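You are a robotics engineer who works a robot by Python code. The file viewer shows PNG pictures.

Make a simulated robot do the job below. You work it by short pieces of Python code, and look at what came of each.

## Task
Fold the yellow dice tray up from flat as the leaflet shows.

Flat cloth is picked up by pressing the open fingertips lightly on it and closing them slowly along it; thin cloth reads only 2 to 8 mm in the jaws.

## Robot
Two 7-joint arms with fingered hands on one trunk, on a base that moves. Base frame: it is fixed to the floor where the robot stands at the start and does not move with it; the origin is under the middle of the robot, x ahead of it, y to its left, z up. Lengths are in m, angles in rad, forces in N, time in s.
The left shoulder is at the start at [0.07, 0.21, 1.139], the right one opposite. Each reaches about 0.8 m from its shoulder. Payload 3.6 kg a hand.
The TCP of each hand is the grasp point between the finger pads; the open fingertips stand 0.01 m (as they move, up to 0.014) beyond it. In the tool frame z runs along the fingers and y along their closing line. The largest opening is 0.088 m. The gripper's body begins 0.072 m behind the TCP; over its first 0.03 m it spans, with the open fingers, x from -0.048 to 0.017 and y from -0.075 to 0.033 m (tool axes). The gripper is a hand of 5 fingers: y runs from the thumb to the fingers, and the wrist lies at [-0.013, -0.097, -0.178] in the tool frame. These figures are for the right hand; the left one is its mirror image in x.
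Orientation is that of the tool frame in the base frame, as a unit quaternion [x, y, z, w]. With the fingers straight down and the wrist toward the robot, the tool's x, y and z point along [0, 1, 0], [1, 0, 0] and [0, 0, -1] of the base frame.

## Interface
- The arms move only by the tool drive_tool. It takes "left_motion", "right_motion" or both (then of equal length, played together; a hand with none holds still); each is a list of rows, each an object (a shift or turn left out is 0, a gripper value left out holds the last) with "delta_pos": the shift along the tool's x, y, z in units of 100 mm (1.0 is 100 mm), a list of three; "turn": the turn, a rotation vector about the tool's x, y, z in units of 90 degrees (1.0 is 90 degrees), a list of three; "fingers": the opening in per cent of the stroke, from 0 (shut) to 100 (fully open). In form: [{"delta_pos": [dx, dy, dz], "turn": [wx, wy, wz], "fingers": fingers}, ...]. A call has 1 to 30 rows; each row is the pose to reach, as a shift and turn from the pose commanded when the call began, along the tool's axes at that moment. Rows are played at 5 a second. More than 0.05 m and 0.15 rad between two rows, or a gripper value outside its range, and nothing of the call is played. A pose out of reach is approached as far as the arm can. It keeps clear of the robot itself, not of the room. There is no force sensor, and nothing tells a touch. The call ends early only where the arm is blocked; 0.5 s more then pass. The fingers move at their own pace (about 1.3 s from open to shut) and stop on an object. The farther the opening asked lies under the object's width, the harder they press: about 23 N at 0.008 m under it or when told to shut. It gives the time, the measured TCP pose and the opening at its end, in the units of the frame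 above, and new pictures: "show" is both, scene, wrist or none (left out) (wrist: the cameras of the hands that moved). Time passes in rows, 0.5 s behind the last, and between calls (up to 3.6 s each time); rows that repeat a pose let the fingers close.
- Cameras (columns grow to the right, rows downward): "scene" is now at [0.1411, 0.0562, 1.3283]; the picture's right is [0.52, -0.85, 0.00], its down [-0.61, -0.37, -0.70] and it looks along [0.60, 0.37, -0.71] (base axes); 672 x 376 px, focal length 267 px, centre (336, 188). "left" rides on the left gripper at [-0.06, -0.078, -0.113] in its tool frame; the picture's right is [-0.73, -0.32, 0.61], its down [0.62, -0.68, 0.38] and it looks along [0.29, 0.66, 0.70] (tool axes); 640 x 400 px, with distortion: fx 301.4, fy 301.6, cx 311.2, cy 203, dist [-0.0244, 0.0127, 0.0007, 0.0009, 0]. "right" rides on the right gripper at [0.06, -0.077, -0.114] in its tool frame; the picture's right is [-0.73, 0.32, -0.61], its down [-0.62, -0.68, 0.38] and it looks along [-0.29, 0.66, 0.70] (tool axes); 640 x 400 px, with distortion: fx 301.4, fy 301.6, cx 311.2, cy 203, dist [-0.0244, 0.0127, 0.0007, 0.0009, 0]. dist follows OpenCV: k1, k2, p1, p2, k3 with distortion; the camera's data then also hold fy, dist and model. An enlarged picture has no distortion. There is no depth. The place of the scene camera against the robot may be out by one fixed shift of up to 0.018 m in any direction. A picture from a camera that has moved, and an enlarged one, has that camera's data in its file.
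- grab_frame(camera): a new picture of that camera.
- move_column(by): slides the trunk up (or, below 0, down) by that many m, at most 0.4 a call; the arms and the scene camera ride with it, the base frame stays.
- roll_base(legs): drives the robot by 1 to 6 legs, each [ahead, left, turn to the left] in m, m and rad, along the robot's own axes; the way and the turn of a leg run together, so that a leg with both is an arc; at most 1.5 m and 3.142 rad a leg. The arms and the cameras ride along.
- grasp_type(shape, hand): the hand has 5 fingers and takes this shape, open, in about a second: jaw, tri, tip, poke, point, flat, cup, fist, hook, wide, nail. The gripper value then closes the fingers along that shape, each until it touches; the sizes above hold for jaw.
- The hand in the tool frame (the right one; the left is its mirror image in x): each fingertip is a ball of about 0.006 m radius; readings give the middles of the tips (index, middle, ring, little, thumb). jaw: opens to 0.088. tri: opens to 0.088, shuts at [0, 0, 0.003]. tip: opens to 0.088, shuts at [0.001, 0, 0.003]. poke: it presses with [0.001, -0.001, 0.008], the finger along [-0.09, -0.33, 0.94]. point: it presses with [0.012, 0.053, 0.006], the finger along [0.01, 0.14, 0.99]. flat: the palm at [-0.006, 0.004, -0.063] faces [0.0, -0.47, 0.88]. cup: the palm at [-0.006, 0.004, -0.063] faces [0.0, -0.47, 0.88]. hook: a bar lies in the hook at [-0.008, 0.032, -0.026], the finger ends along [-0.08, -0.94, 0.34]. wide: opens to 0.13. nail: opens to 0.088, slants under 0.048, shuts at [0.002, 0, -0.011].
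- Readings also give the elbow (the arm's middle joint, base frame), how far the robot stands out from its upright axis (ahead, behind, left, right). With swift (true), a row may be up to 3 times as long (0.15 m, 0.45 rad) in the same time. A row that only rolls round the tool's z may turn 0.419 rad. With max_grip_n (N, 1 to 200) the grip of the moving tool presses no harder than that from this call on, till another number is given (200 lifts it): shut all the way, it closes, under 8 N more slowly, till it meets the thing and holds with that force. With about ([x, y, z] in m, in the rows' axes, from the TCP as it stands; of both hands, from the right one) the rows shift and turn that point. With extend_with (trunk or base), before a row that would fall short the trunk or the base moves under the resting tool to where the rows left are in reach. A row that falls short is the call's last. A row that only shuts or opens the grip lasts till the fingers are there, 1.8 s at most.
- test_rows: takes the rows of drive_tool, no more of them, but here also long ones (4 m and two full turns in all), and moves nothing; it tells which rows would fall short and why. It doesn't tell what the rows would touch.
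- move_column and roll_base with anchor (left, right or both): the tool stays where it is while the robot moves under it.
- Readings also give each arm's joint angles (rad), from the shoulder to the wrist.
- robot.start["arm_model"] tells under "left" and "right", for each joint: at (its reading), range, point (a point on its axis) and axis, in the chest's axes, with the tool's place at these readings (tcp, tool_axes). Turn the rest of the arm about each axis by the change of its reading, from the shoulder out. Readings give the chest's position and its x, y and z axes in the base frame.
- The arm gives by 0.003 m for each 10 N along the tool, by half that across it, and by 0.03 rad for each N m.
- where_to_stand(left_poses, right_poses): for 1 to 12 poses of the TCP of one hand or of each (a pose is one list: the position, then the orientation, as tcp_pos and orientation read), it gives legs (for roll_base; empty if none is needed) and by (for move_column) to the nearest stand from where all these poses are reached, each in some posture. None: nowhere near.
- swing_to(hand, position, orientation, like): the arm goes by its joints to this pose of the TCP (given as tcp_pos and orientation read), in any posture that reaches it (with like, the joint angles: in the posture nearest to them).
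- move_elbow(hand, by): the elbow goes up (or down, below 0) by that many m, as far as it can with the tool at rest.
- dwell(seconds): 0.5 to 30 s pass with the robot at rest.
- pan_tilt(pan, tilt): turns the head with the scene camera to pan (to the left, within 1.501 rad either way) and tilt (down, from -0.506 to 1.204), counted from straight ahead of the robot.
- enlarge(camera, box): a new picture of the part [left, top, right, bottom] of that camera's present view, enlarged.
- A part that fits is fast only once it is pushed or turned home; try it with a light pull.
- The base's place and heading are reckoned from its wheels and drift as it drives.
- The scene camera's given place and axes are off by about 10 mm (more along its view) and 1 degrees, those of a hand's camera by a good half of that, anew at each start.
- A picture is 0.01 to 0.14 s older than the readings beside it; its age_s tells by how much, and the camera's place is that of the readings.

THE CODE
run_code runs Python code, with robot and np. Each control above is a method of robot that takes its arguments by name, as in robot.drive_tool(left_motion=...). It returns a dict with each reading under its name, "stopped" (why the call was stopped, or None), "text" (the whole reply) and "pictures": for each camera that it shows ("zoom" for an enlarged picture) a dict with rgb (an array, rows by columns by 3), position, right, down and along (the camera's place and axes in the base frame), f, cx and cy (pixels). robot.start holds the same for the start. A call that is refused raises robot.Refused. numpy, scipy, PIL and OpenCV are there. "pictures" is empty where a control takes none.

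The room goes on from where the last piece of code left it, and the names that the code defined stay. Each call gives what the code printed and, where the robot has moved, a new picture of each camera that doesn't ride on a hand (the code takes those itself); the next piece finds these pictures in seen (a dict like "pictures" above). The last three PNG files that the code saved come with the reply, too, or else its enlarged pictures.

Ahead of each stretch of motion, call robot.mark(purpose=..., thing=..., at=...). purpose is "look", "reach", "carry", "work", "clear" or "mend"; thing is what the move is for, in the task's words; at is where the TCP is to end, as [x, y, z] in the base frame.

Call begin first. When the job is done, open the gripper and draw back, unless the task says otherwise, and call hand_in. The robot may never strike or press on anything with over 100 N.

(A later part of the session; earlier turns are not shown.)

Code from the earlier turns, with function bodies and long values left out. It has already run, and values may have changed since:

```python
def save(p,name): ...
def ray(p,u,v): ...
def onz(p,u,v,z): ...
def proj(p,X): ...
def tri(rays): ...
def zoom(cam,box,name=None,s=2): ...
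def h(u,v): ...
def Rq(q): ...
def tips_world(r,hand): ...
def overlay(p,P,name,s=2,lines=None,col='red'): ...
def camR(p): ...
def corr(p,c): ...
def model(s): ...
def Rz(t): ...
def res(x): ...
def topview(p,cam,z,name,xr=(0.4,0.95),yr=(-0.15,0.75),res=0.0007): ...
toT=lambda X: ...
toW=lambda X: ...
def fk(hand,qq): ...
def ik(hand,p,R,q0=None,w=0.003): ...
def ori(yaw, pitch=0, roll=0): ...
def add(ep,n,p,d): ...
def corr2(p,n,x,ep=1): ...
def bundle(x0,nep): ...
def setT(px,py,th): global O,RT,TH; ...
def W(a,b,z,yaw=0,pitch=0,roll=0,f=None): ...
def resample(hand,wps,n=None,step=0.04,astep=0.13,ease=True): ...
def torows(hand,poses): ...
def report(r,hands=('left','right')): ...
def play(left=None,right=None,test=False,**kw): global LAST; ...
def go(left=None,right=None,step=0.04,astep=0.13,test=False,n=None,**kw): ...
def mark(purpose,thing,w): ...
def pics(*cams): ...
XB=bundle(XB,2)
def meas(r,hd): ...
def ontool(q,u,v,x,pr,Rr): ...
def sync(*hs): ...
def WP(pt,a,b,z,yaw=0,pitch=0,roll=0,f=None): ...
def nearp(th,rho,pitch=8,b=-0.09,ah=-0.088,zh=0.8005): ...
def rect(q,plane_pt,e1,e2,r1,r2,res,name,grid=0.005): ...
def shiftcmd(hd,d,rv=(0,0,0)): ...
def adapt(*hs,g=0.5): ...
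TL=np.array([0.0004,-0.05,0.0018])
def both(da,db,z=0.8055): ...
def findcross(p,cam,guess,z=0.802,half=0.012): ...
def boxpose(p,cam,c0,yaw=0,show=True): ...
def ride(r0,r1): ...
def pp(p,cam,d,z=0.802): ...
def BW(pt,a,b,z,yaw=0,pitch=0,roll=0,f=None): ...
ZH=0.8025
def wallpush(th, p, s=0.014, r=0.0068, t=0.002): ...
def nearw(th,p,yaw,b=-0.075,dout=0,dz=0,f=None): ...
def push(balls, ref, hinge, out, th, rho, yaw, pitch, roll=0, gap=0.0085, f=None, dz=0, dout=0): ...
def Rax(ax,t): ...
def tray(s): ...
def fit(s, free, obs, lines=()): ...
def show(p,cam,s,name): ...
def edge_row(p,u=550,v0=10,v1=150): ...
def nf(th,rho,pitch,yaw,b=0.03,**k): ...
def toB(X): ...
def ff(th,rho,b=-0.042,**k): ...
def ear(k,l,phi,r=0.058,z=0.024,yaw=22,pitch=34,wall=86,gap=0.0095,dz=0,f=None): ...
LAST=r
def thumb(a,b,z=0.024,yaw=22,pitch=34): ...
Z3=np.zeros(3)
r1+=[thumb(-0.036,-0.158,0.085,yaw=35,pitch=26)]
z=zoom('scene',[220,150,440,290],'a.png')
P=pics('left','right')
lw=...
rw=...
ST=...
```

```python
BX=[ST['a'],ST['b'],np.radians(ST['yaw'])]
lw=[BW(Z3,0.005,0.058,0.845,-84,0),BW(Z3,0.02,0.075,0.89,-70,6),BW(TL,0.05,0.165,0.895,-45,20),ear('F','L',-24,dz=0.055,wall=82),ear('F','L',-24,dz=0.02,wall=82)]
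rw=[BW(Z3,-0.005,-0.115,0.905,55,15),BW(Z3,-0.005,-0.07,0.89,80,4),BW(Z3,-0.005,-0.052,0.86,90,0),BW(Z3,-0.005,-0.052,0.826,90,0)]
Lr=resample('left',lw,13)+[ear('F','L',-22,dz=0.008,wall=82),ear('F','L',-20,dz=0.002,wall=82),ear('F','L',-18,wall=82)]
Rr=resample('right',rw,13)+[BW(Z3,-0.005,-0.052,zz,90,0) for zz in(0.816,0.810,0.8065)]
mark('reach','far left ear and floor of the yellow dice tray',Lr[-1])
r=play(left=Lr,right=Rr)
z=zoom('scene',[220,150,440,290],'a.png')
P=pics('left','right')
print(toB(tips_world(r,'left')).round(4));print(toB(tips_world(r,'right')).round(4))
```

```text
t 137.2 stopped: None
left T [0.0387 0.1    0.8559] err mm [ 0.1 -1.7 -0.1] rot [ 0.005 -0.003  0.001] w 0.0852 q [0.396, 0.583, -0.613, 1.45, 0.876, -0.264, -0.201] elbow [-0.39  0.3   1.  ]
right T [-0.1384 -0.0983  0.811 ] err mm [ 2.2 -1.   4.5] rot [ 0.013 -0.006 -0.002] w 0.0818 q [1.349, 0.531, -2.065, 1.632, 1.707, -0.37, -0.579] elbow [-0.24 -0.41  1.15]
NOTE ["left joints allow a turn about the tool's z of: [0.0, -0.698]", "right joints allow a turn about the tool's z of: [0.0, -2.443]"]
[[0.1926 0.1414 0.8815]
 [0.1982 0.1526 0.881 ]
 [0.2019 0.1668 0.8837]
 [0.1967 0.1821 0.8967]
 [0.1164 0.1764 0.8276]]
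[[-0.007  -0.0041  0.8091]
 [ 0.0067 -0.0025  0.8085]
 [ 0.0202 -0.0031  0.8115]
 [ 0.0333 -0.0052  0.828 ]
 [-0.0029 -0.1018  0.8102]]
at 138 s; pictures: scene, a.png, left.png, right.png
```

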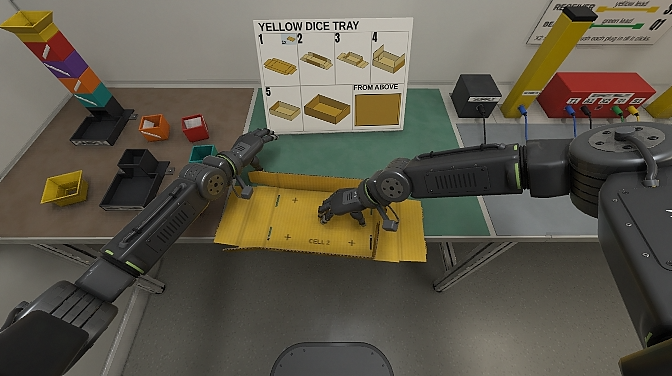

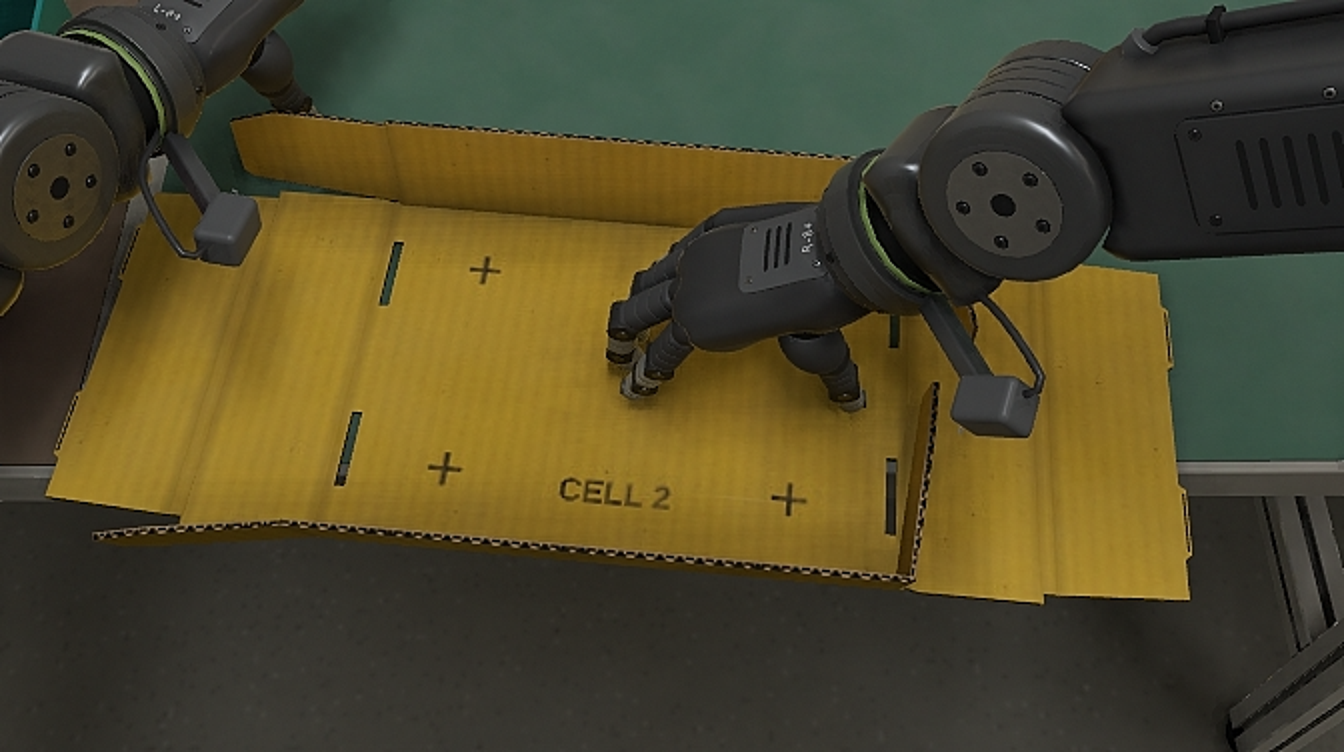

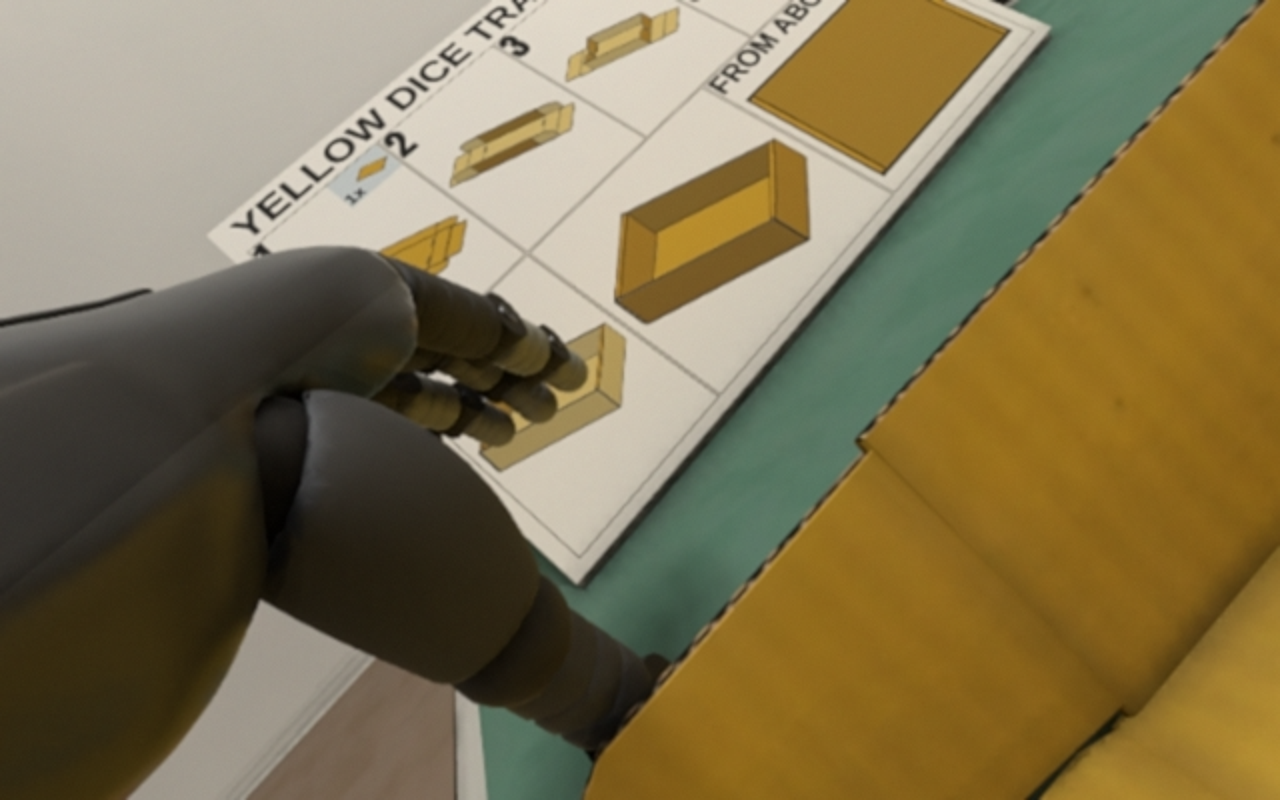

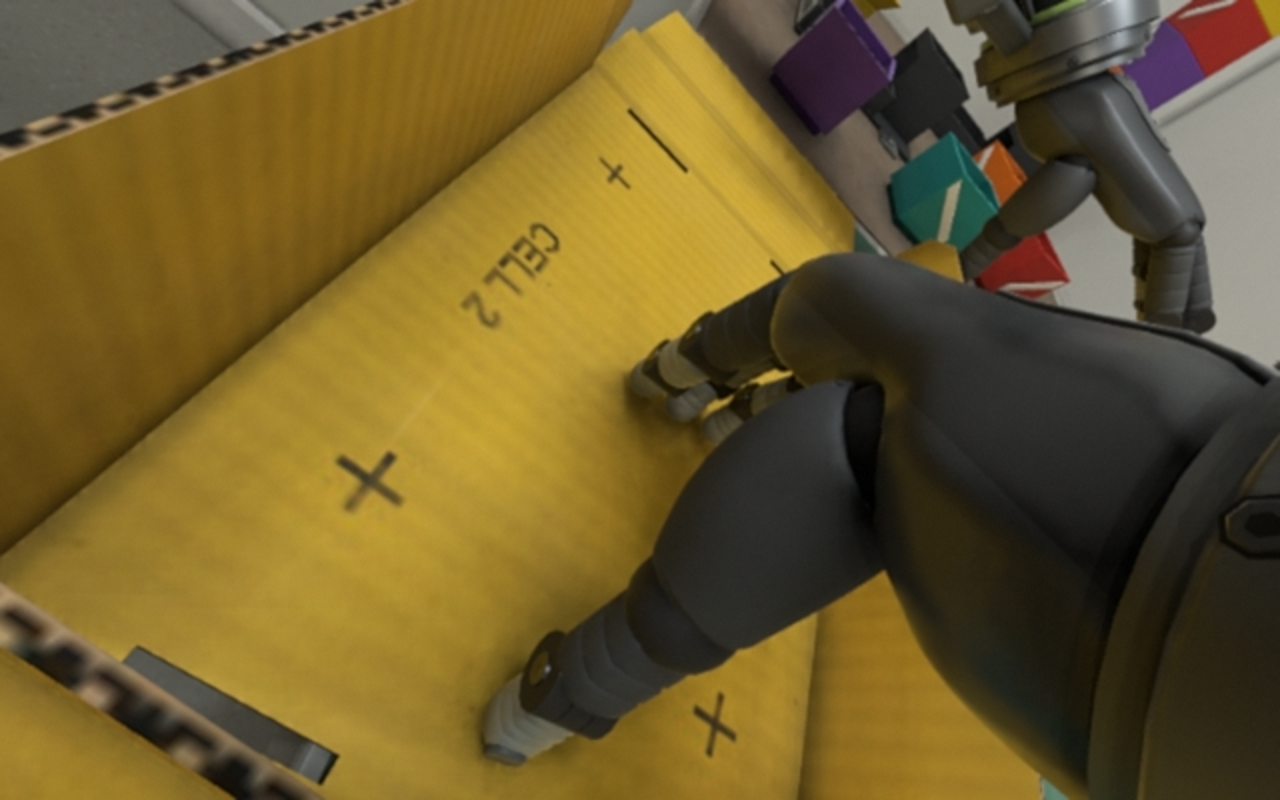

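```python
Lr=[ear('F','L',p,wall=84) for p in(-10,2,16,31,46,61,76,91,105,118,130,140,147,149)]
mark('work','far left ear of the yellow dice tray',Lr[-1])
play(left=Lr,test=True)
r=play(left=Lr)
z=zoom('scene',[220,150,440,290],'a.png')
P=pics('left','right')
print(toB(tips_world(r,'left')).round(4))
```

```text
every row is in reach
left fingertips at the last pose, as now bent (base frame): [[0.653, 0.271, 0.882], [0.659, 0.284, 0.881], [0.66, 0.298, 0.884], [0.653, 0.314, 0.896], [0.574, 0.297, 0.827]]
t 141.1 stopped: None
left T [-0.0358  0.0124  0.8573] err mm [0.2 1.2 1.3] rot [ 0.005 -0.003  0.001] w 0.0836 q [0.086, 0.3, -0.398, 1.761, 0.389, -0.478, -0.087] elbow [-0.46  0.22  0.94]
right T [-0.1401 -0.0968  0.8107] err mm [0.5 0.6 4.2] rot [ 0.023 -0.008 -0.004] w 0.081 q [1.346, 0.534, -2.061, 1.632, 1.712, -0.368, -0.586] elbow [-0.24 -0.41  1.16]
NOTE ["left joints allow a turn about the tool's z of: [0.698, -0.349]"]
[[0.1267 0.0472 0.8829]
 [0.1323 0.0583 0.8824]
 [0.136  0.0726 0.8851]
 [0.1308 0.0879 0.8981]
 [0.0472 0.0834 0.8277]]
at 142 s; pictures: scene, a.png, left.png, right.png
```

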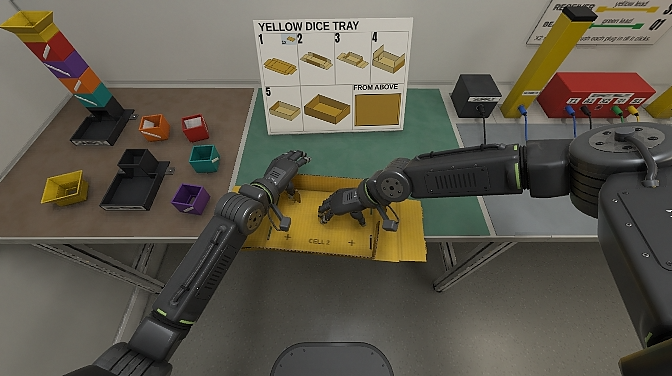

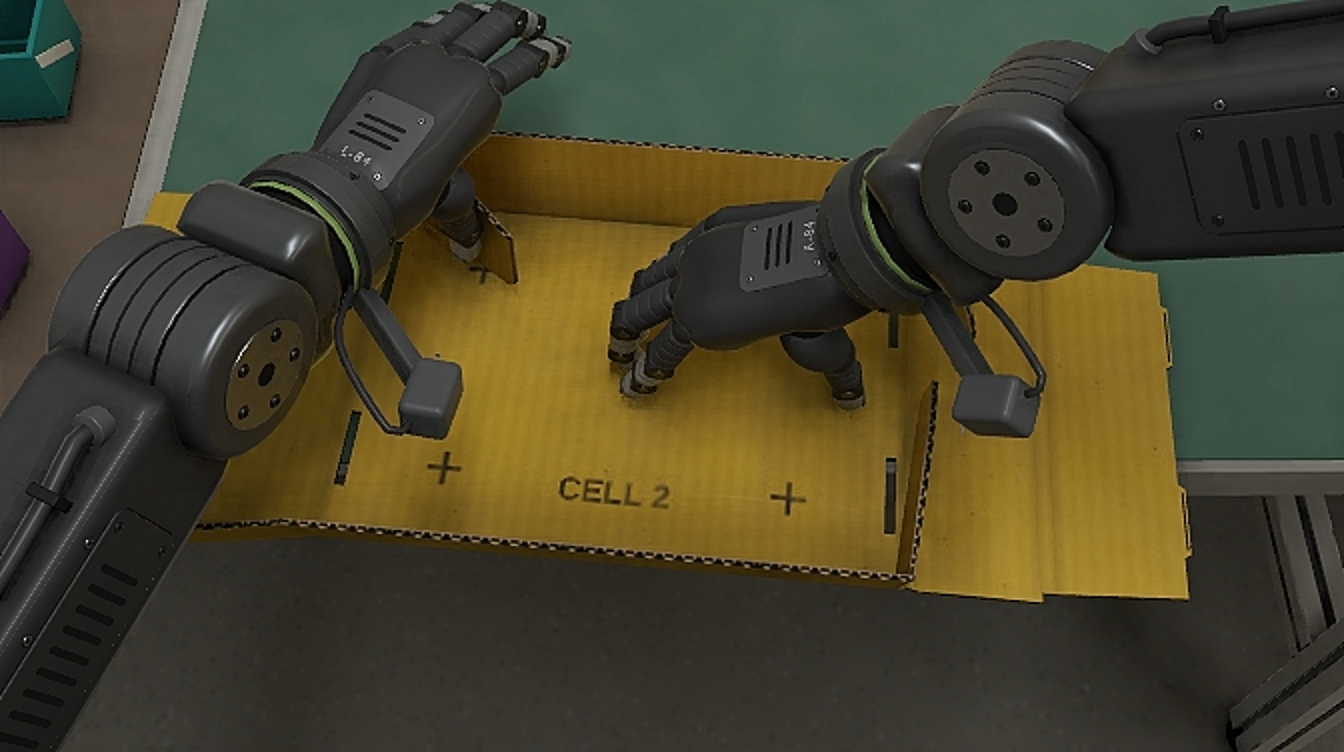

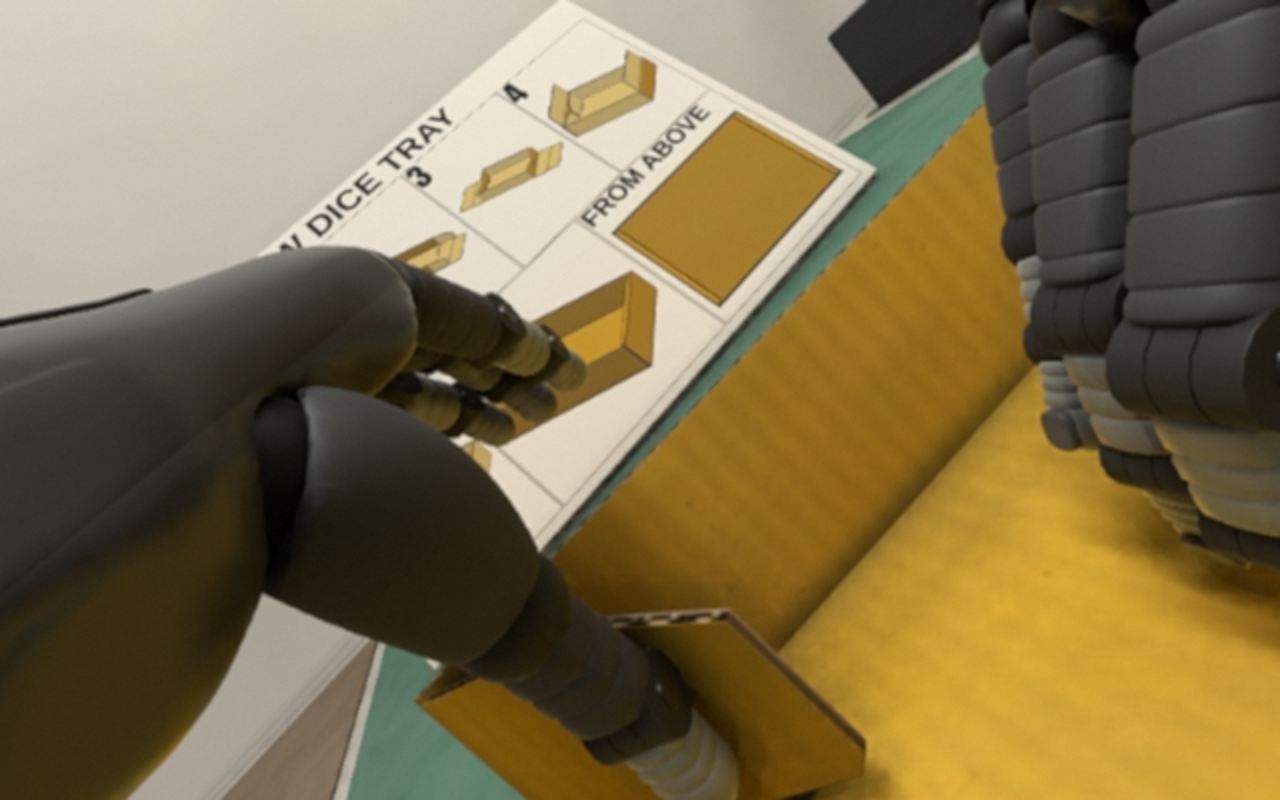

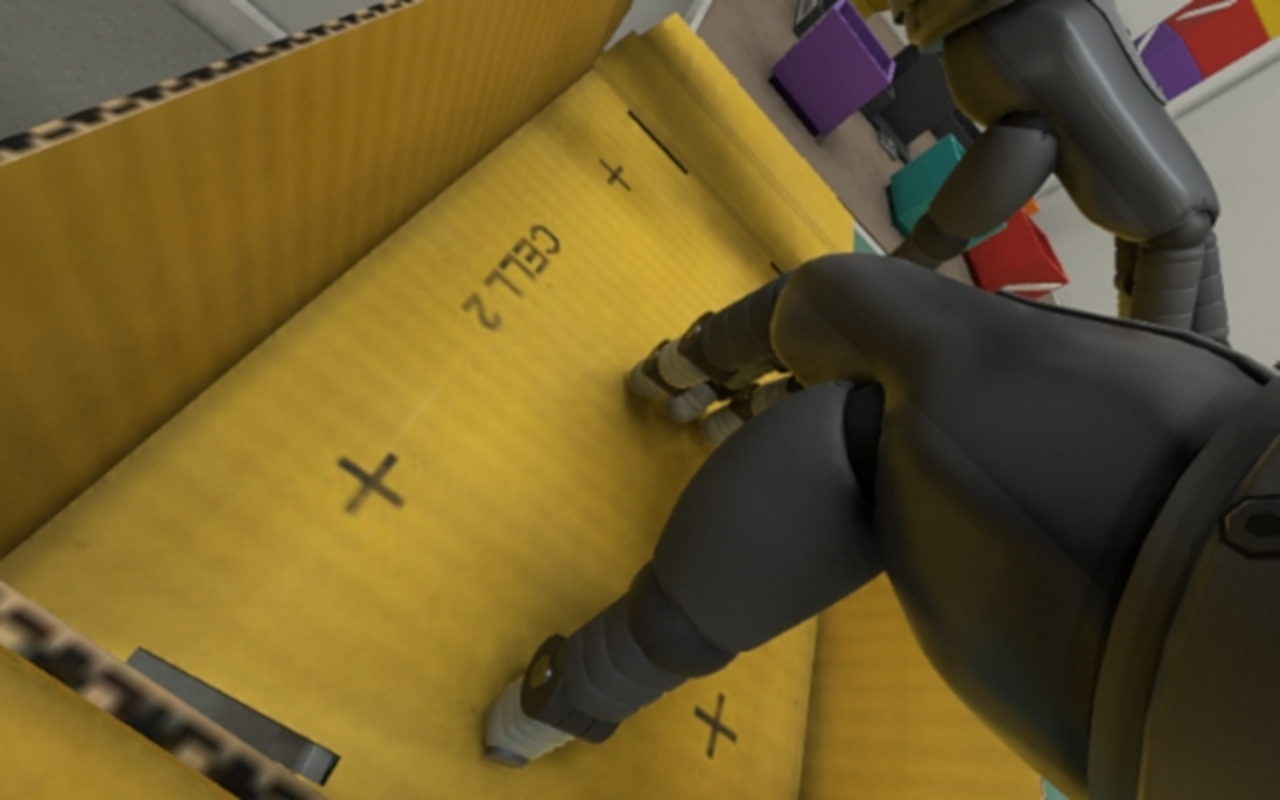

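```python
def thumbL(a,b,z=0.024,yaw=22,pitch=34): return BW(TL,a,b,ZH+z,-yaw,pitch)
lw=[ear('F','L',p,wall=84,dz=d) for p,d in((130,0),(110,0.002),(92,0.005),(76,0.010),(66,0.018))]
lw+=[thumbL(0.0,0.172,0.062),thumbL(-0.05,0.18,0.08),thumbL(-0.112,0.178,0.08),ear('N','L',-30,wall=75,dz=0.045),ear('N','L',-26,wall=75,dz=0.01),ear('N','L',-22,wall=75)]
mark('reach','near left ear of the yellow dice tray',lw[-1])
go(left=lw,step=0.028,test=True)
r=go(left=lw,step=0.028)
z=zoom('scene',[220,150,440,290],'a.png')
P=pics('left','right')
print(toB(tips_world(r,'left')).round(4))
```

```text
every row is in reach
left fingertips at the last pose, as now bent (base frame): [[0.467, 0.342, 0.882], [0.472, 0.355, 0.881], [0.473, 0.369, 0.884], [0.466, 0.384, 0.897], [0.384, 0.37, 0.827]]
t 145.4 stopped: None
left T [-0.2035  0.1231  0.8571] err mm [-1.7  0.8  1.1] rot [ 0.005 -0.003  0.001] w 0.0853 q [-0.581, 0.691, -0.126, 2.189, 0.511, -0.204, -0.038] elbow [-0.62  0.33  1.01]
right T [-0.1399 -0.0963  0.8107] err mm [0.6 1.  4.2] rot [ 0.021 -0.009 -0.002] w 0.0816 q [1.347, 0.536, -2.058, 1.634, 1.716, -0.372, -0.588] elbow [-0.25 -0.41  1.15]
NOTE ["left joints allow a turn about the tool's z of: [0.698, -0.698]"]
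[[-0.0506  0.1417  0.8827]
 [-0.0451  0.1529  0.8822]
 [-0.0413  0.1671  0.8849]
 [-0.0465  0.1825  0.8979]
 [-0.1266  0.1767  0.8288]]
at 146 s; pictures: scene, a.png, left.png, right.png
```

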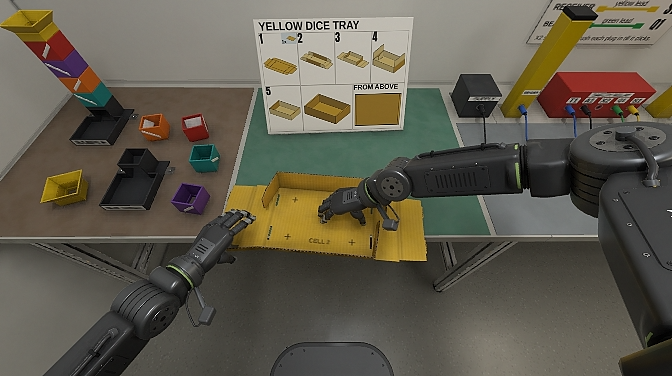

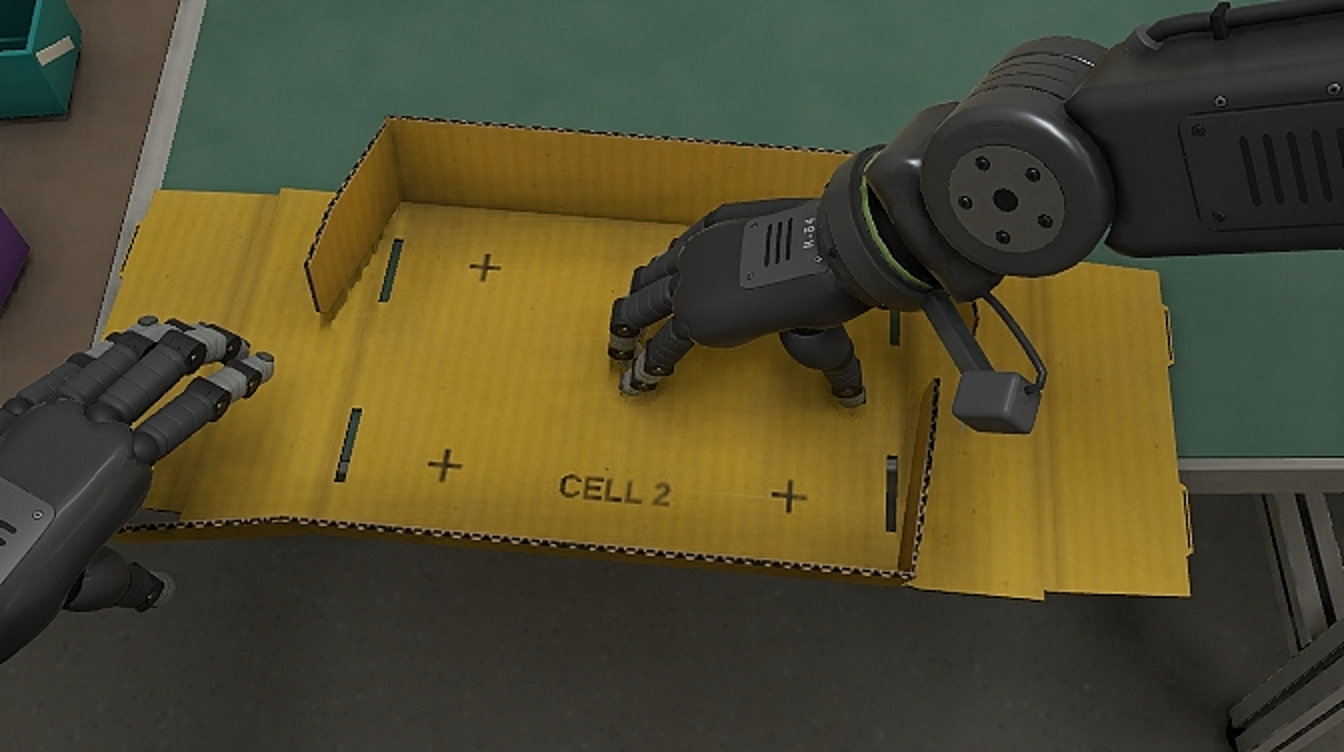

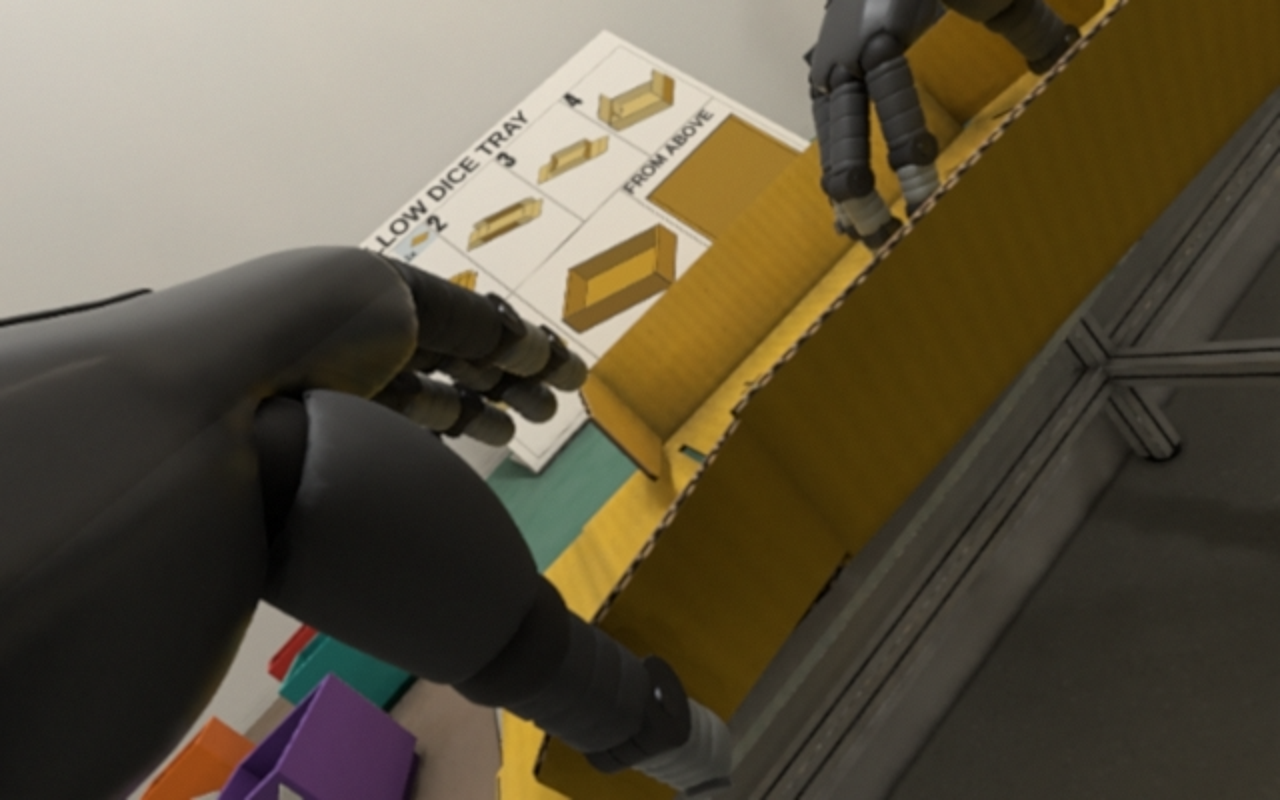

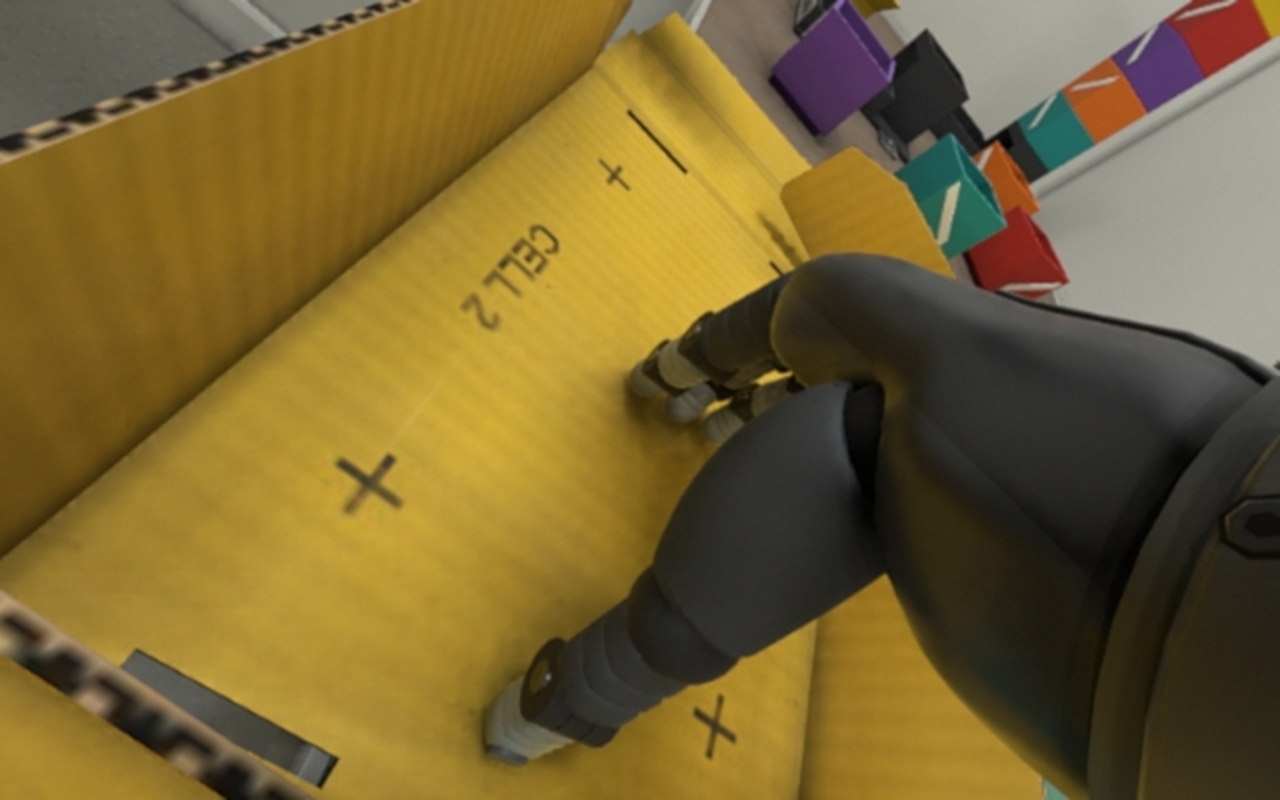

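```python
Lr=[ear('N','L',p,wall=78) for p in(-13,0,15,30,45,60,75,90,104,117,128,137,143,145,138,124,108)]
Lr+=[ear('N','L',p,wall=78,dz=d) for p,d in((92,0.004),(78,0.009),(68,0.02))]+[thumbL(-0.04,0.158,0.064),thumbL(-0.037,0.16,0.08,26,31),thumbL(-0.035,0.158,0.087,30,28)]
mark('work','near left ear of the yellow dice tray',Lr[13])
play(left=Lr,test=True)
r=play(left=Lr)
z=zoom('scene',[220,150,440,290],'a.png')
P=pics('left','right')
print(toB(tips_world(r,'left')).round(4))
```

```text
every row is in reach
left fingertips at the last pose, as now bent (base frame): [[0.558, 0.323, 0.936], [0.565, 0.335, 0.935], [0.568, 0.349, 0.939], [0.565, 0.364, 0.952], [0.478, 0.361, 0.891]]
t 151.5 stopped: None
left T [-0.117   0.0892  0.9155] err mm [-1.4  0.1  0.9] rot [ 0.004 -0.007  0.004] w 0.0807 q [-0.056, 0.771, -0.312, 2.152, 0.716, -0.604, -0.012] elbow [-0.5   0.35  1.  ]
right T [-0.1386 -0.0959  0.8112] err mm [1.9 1.5 4.7] rot [ 0.019 -0.007 -0.002] w 0.0795 q [1.349, 0.534, -2.063, 1.634, 1.71, -0.37, -0.581] elbow [-0.25 -0.41  1.15]
NOTE ["left joints allow a turn about the tool's z of: [4.712, -1.047]"]
[[ 0.0377  0.11    0.9366]
 [ 0.0446  0.1203  0.9361]
 [ 0.0505  0.1338  0.939 ]
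 [ 0.0487  0.149   0.953 ]
 [-0.0367  0.1575  0.8909]]
at 152 s; pictures: scene, a.png, left.png, right.png
```

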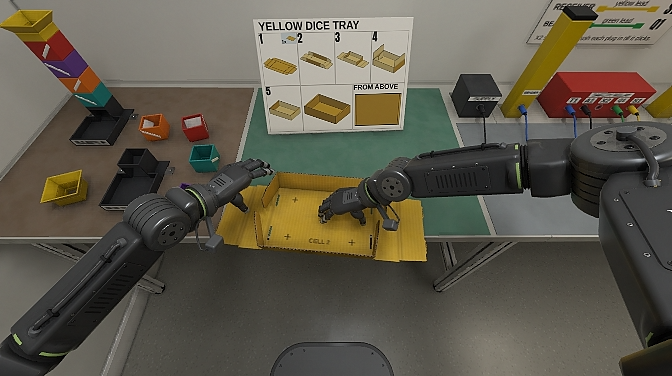

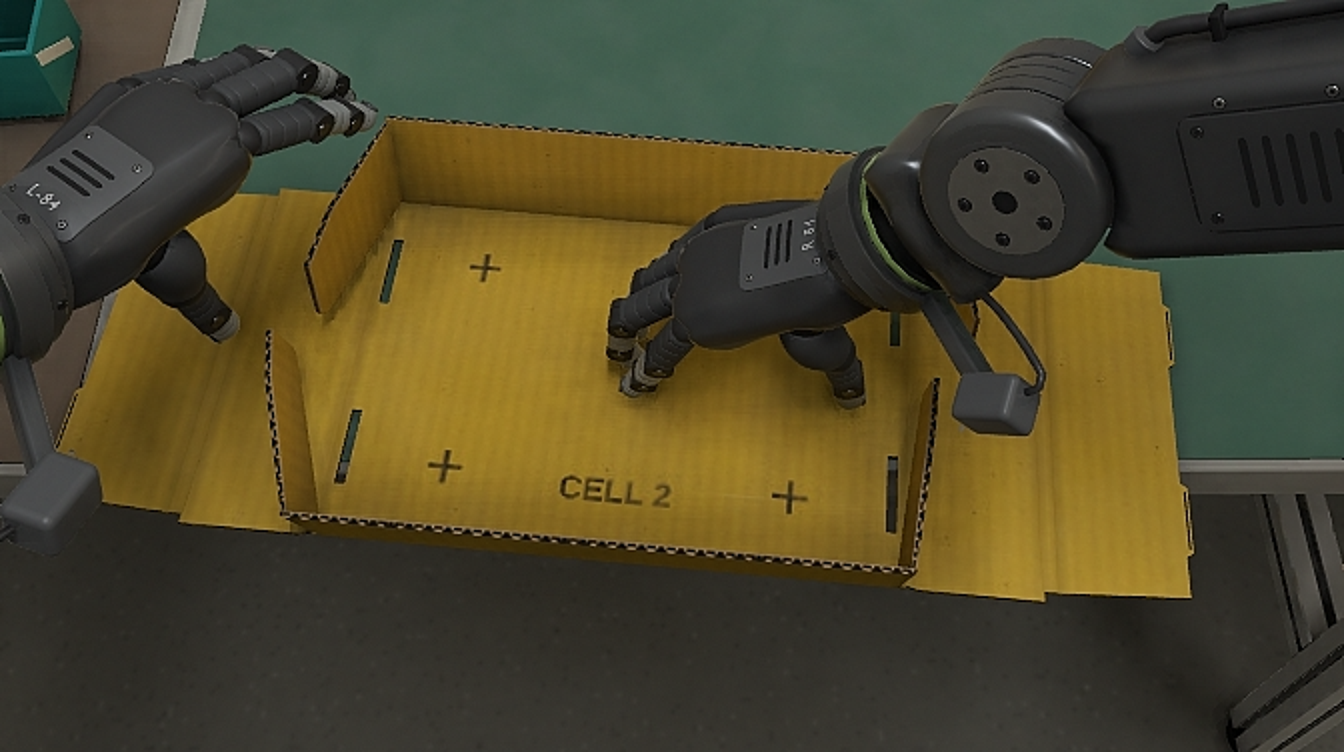

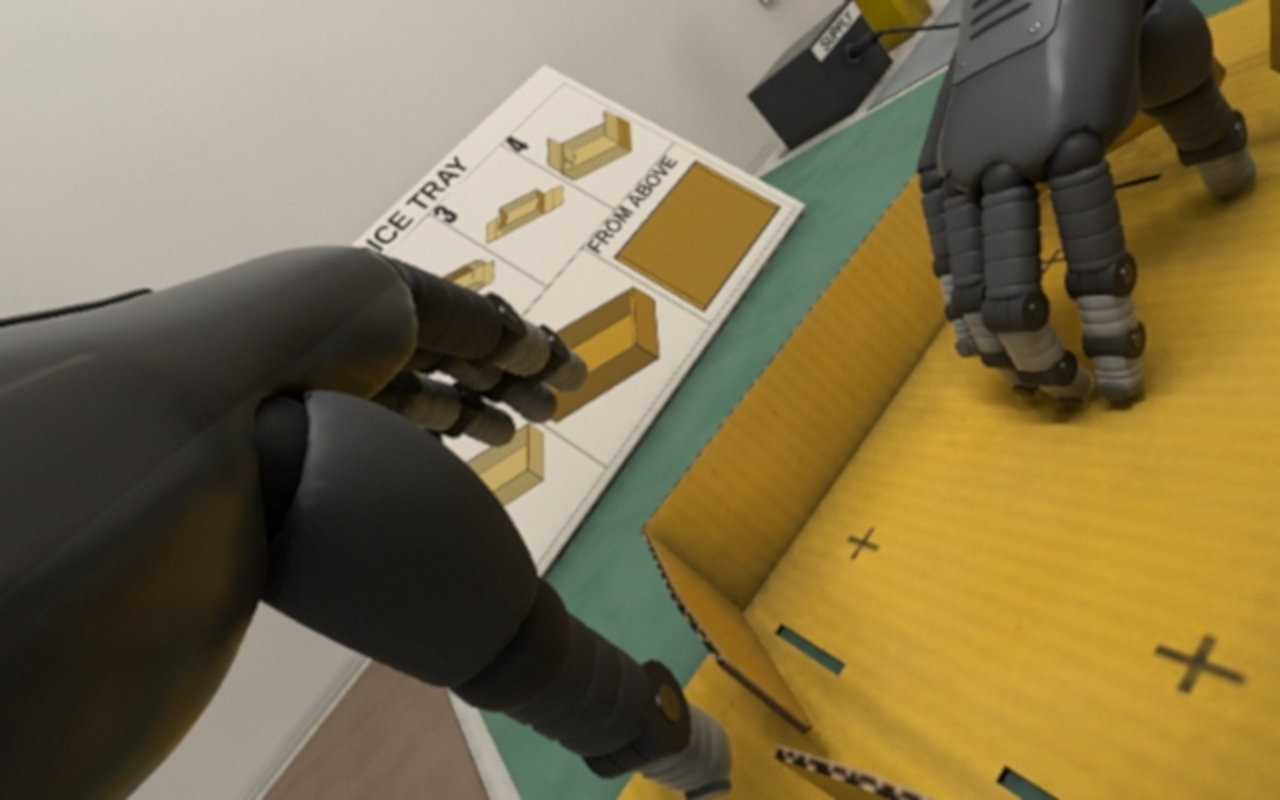

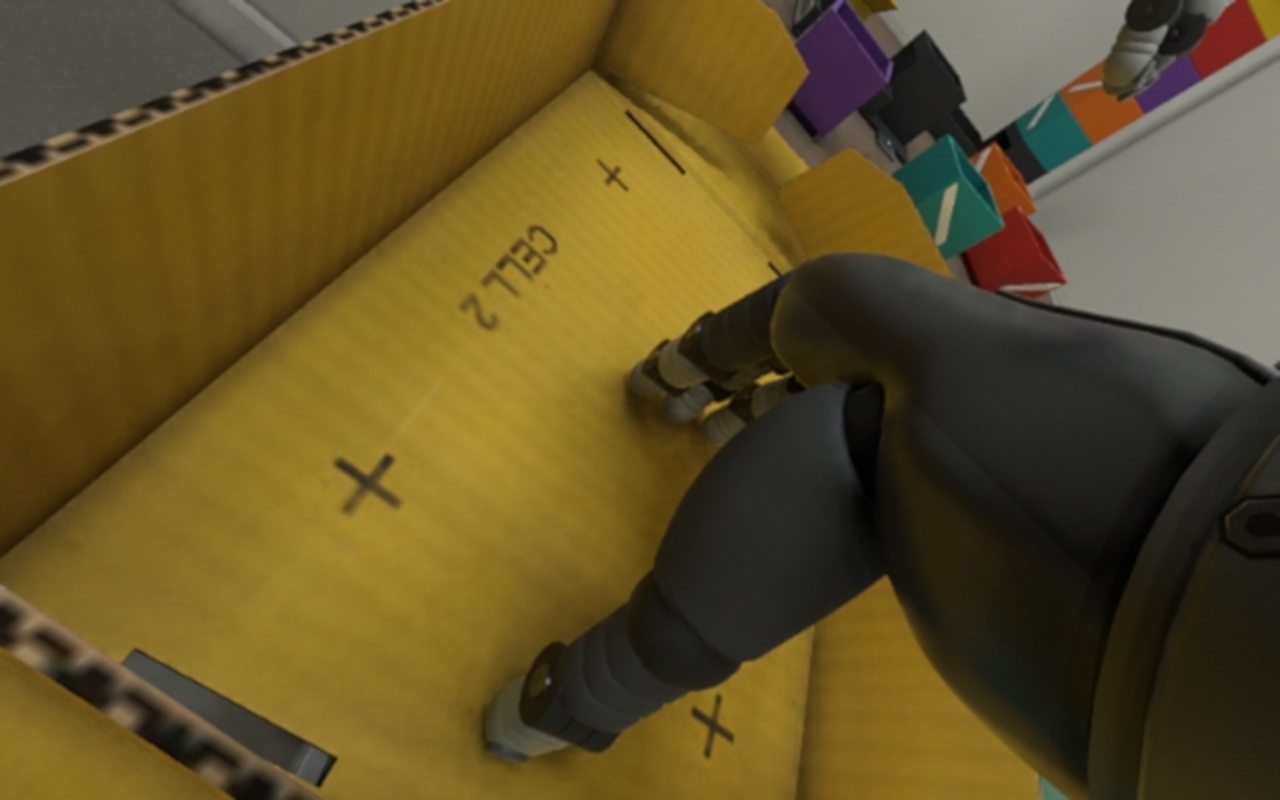

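```python
ST['eNL']=75;ST['eFL']=72
ST=fit(ST,['a','b','yaw','wN','wF','eNR','eFR','eNL','eFL'],[(z,'scene',{'cNL':(444,466),'cNR':(789,497),'cFL':(485,268),'wNR':(914,572),'wNL':(287,515),'wFL':(387,118),'tNR':(937,379),'tNL':(269,332),'tFL':(306,263),'vFL':(319,312)}),(P['right'],'right',{'cNR':(367,483),'cFR':(715,725),'cNL':(612,175),'tFL':(855,148),'tNL':(808,72)}),(P['left'],'left',{'cNL':(1199,664),'cFL':(863,544),'wFL':(643,527),'vFL':(810,730)})])
BX=[ST['a'],ST['b'],np.radians(ST['yaw'])]
zz=zoom('scene',[305,180,385,235],'a.png')
zl=zoom('left',[440,0,640,220],'b.png')
zr=zoom('right',[220,110,480,400],'c.png')
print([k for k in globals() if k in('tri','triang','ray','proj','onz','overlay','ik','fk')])
```

```text
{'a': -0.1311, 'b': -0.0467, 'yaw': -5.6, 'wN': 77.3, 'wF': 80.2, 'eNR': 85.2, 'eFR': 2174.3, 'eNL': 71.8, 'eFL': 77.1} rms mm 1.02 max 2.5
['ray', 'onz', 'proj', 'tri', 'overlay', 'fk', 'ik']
at 155 s; pictures: a.png, b.png, c.png
```

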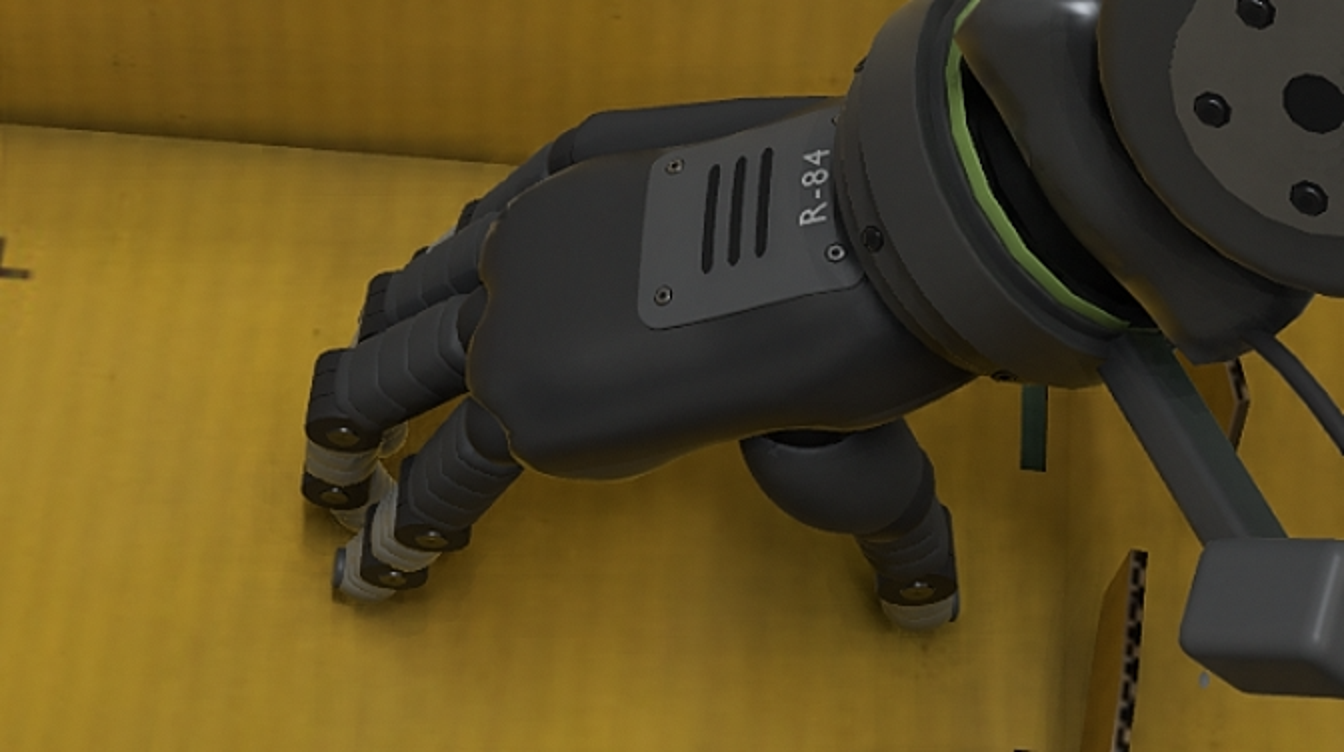

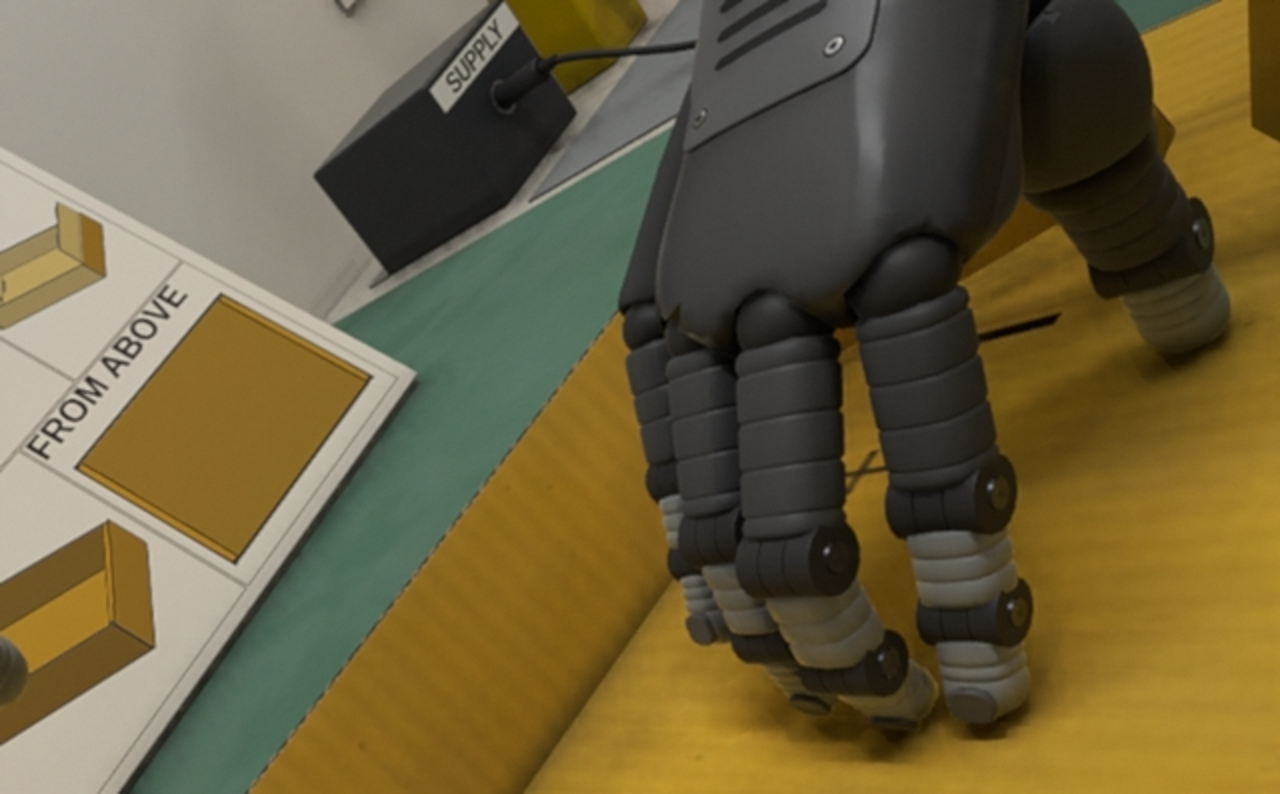

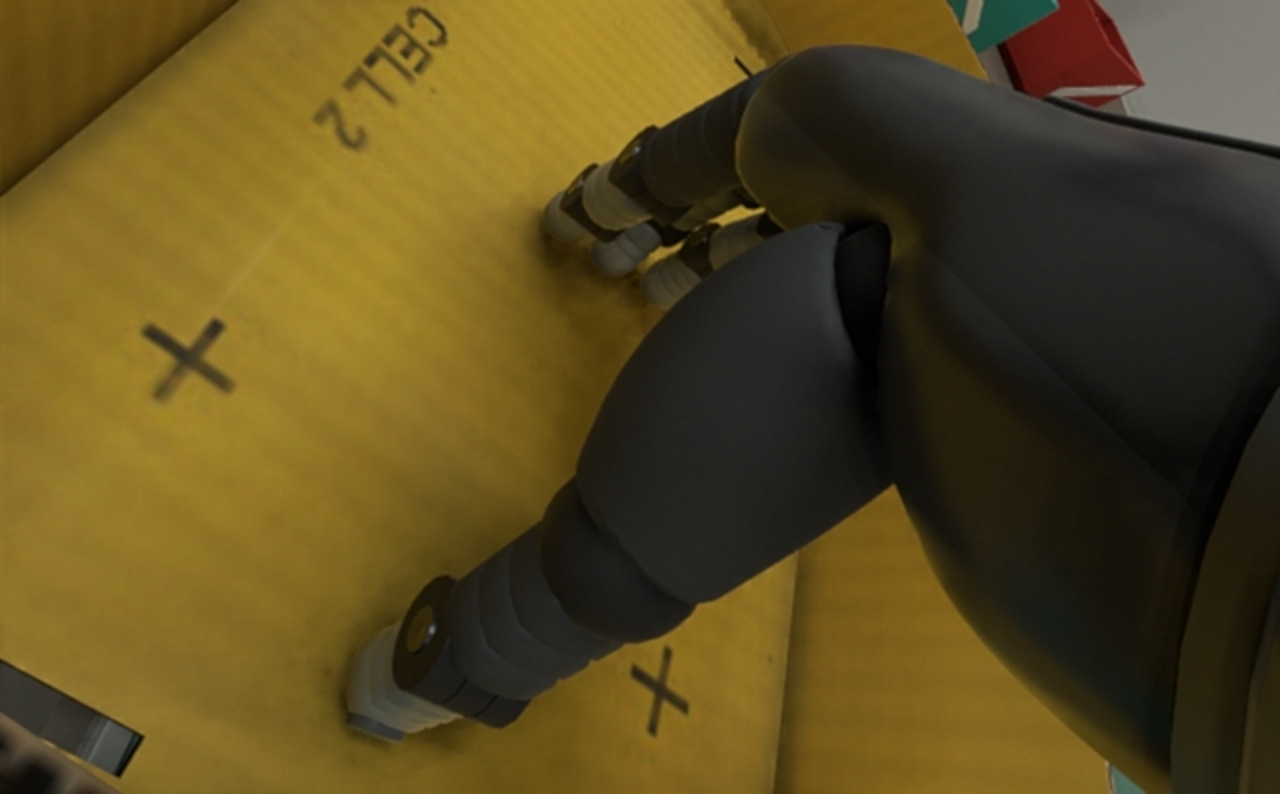

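```python
ST['eFR']=71.1
def tri2(obs):
    A=np.zeros((3,3));b=np.zeros(3);R_=[]
    for p,cam,uv in obs:
        o_,d=ray(corr2(p,cam,XB),*h(*uv));d=d/np.linalg.norm(d);M=np.eye(3)-np.outer(d,d);A+=M;b+=M@o_;R_.append((o_,M))
    X=np.linalg.solve(A,b);return X,[round(1000*np.linalg.norm(M@(X-o_)),1) for o_,M in R_]
p0,R0_=meas(LAST,'right')
for n,a,b,c in(('idx PIP',(431,539),(996,490),(633,153)),('idx DIP',(394,577),(1016,608),(574,193)),('idx MCP',(500,425),(905,285),None),('idx tip',(356,577),(985,690),(566,218)),('mid PIP',(343,434),(832,553),None),('mid DIP',(338,495),(886,662),None),('mid MCP',(490,322),(785,335),None),('thumb IP',(917,589),(1201,229),(422,628)),('thumb tip',(920,610),(1182,315),(385,695)),('thumb base',(840,465),(1085,100),(730,410))):
    X,e=tri2([(zz,'scene',a),(zl,'left',b)]+([(zr,'right',c)] if c else []));print(n,((X-p0)@R0_).round(4),e)
print(LAST['right_fingertips'])
```

```text
idx PIP [ 0.013   0.0349 -0.0291] [np.float64(0.5), np.float64(1.8), np.float64(1.5)]
idx DIP [ 0.0108  0.0411 -0.0079] [np.float64(0.9), np.float64(1.9), np.float64(1.8)]
idx MCP [ 0.0086  0.0247 -0.065 ] [np.float64(0.9), np.float64(0.9)]
idx tip [0.0046 0.0484 0.0052] [np.float64(1.4), np.float64(2.2), np.float64(1.7)]
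mid PIP [-0.0028  0.0523 -0.0351] [np.float64(0.9), np.float64(0.9)]
mid DIP [-0.0041  0.0538 -0.0095] [np.float64(1.0), np.float64(1.0)]
mid MCP [-0.01    0.0281 -0.0645] [np.float64(0.3), np.float64(0.3)]
thumb IP [ 0.0084 -0.0486 -0.0173] [np.float64(0.3), np.float64(1.8), np.float64(1.7)]
thumb tip [ 0.0004 -0.0517  0.0028] [np.float64(2.0), np.float64(3.1), np.float64(1.2)]
thumb base [ 0.0089 -0.0301 -0.0596] [np.float64(1.4), np.float64(0.9), np.float64(1.1)]
[[0.0044, 0.0486, 0.0025], [-0.0086, 0.051, 0.003], [-0.0228, 0.0497, 0.0003], [-0.036, 0.0479, -0.0162], [0.0, -0.0491, 0.0001]]
at 155 s; pictures: none, as the robot has not moved
```

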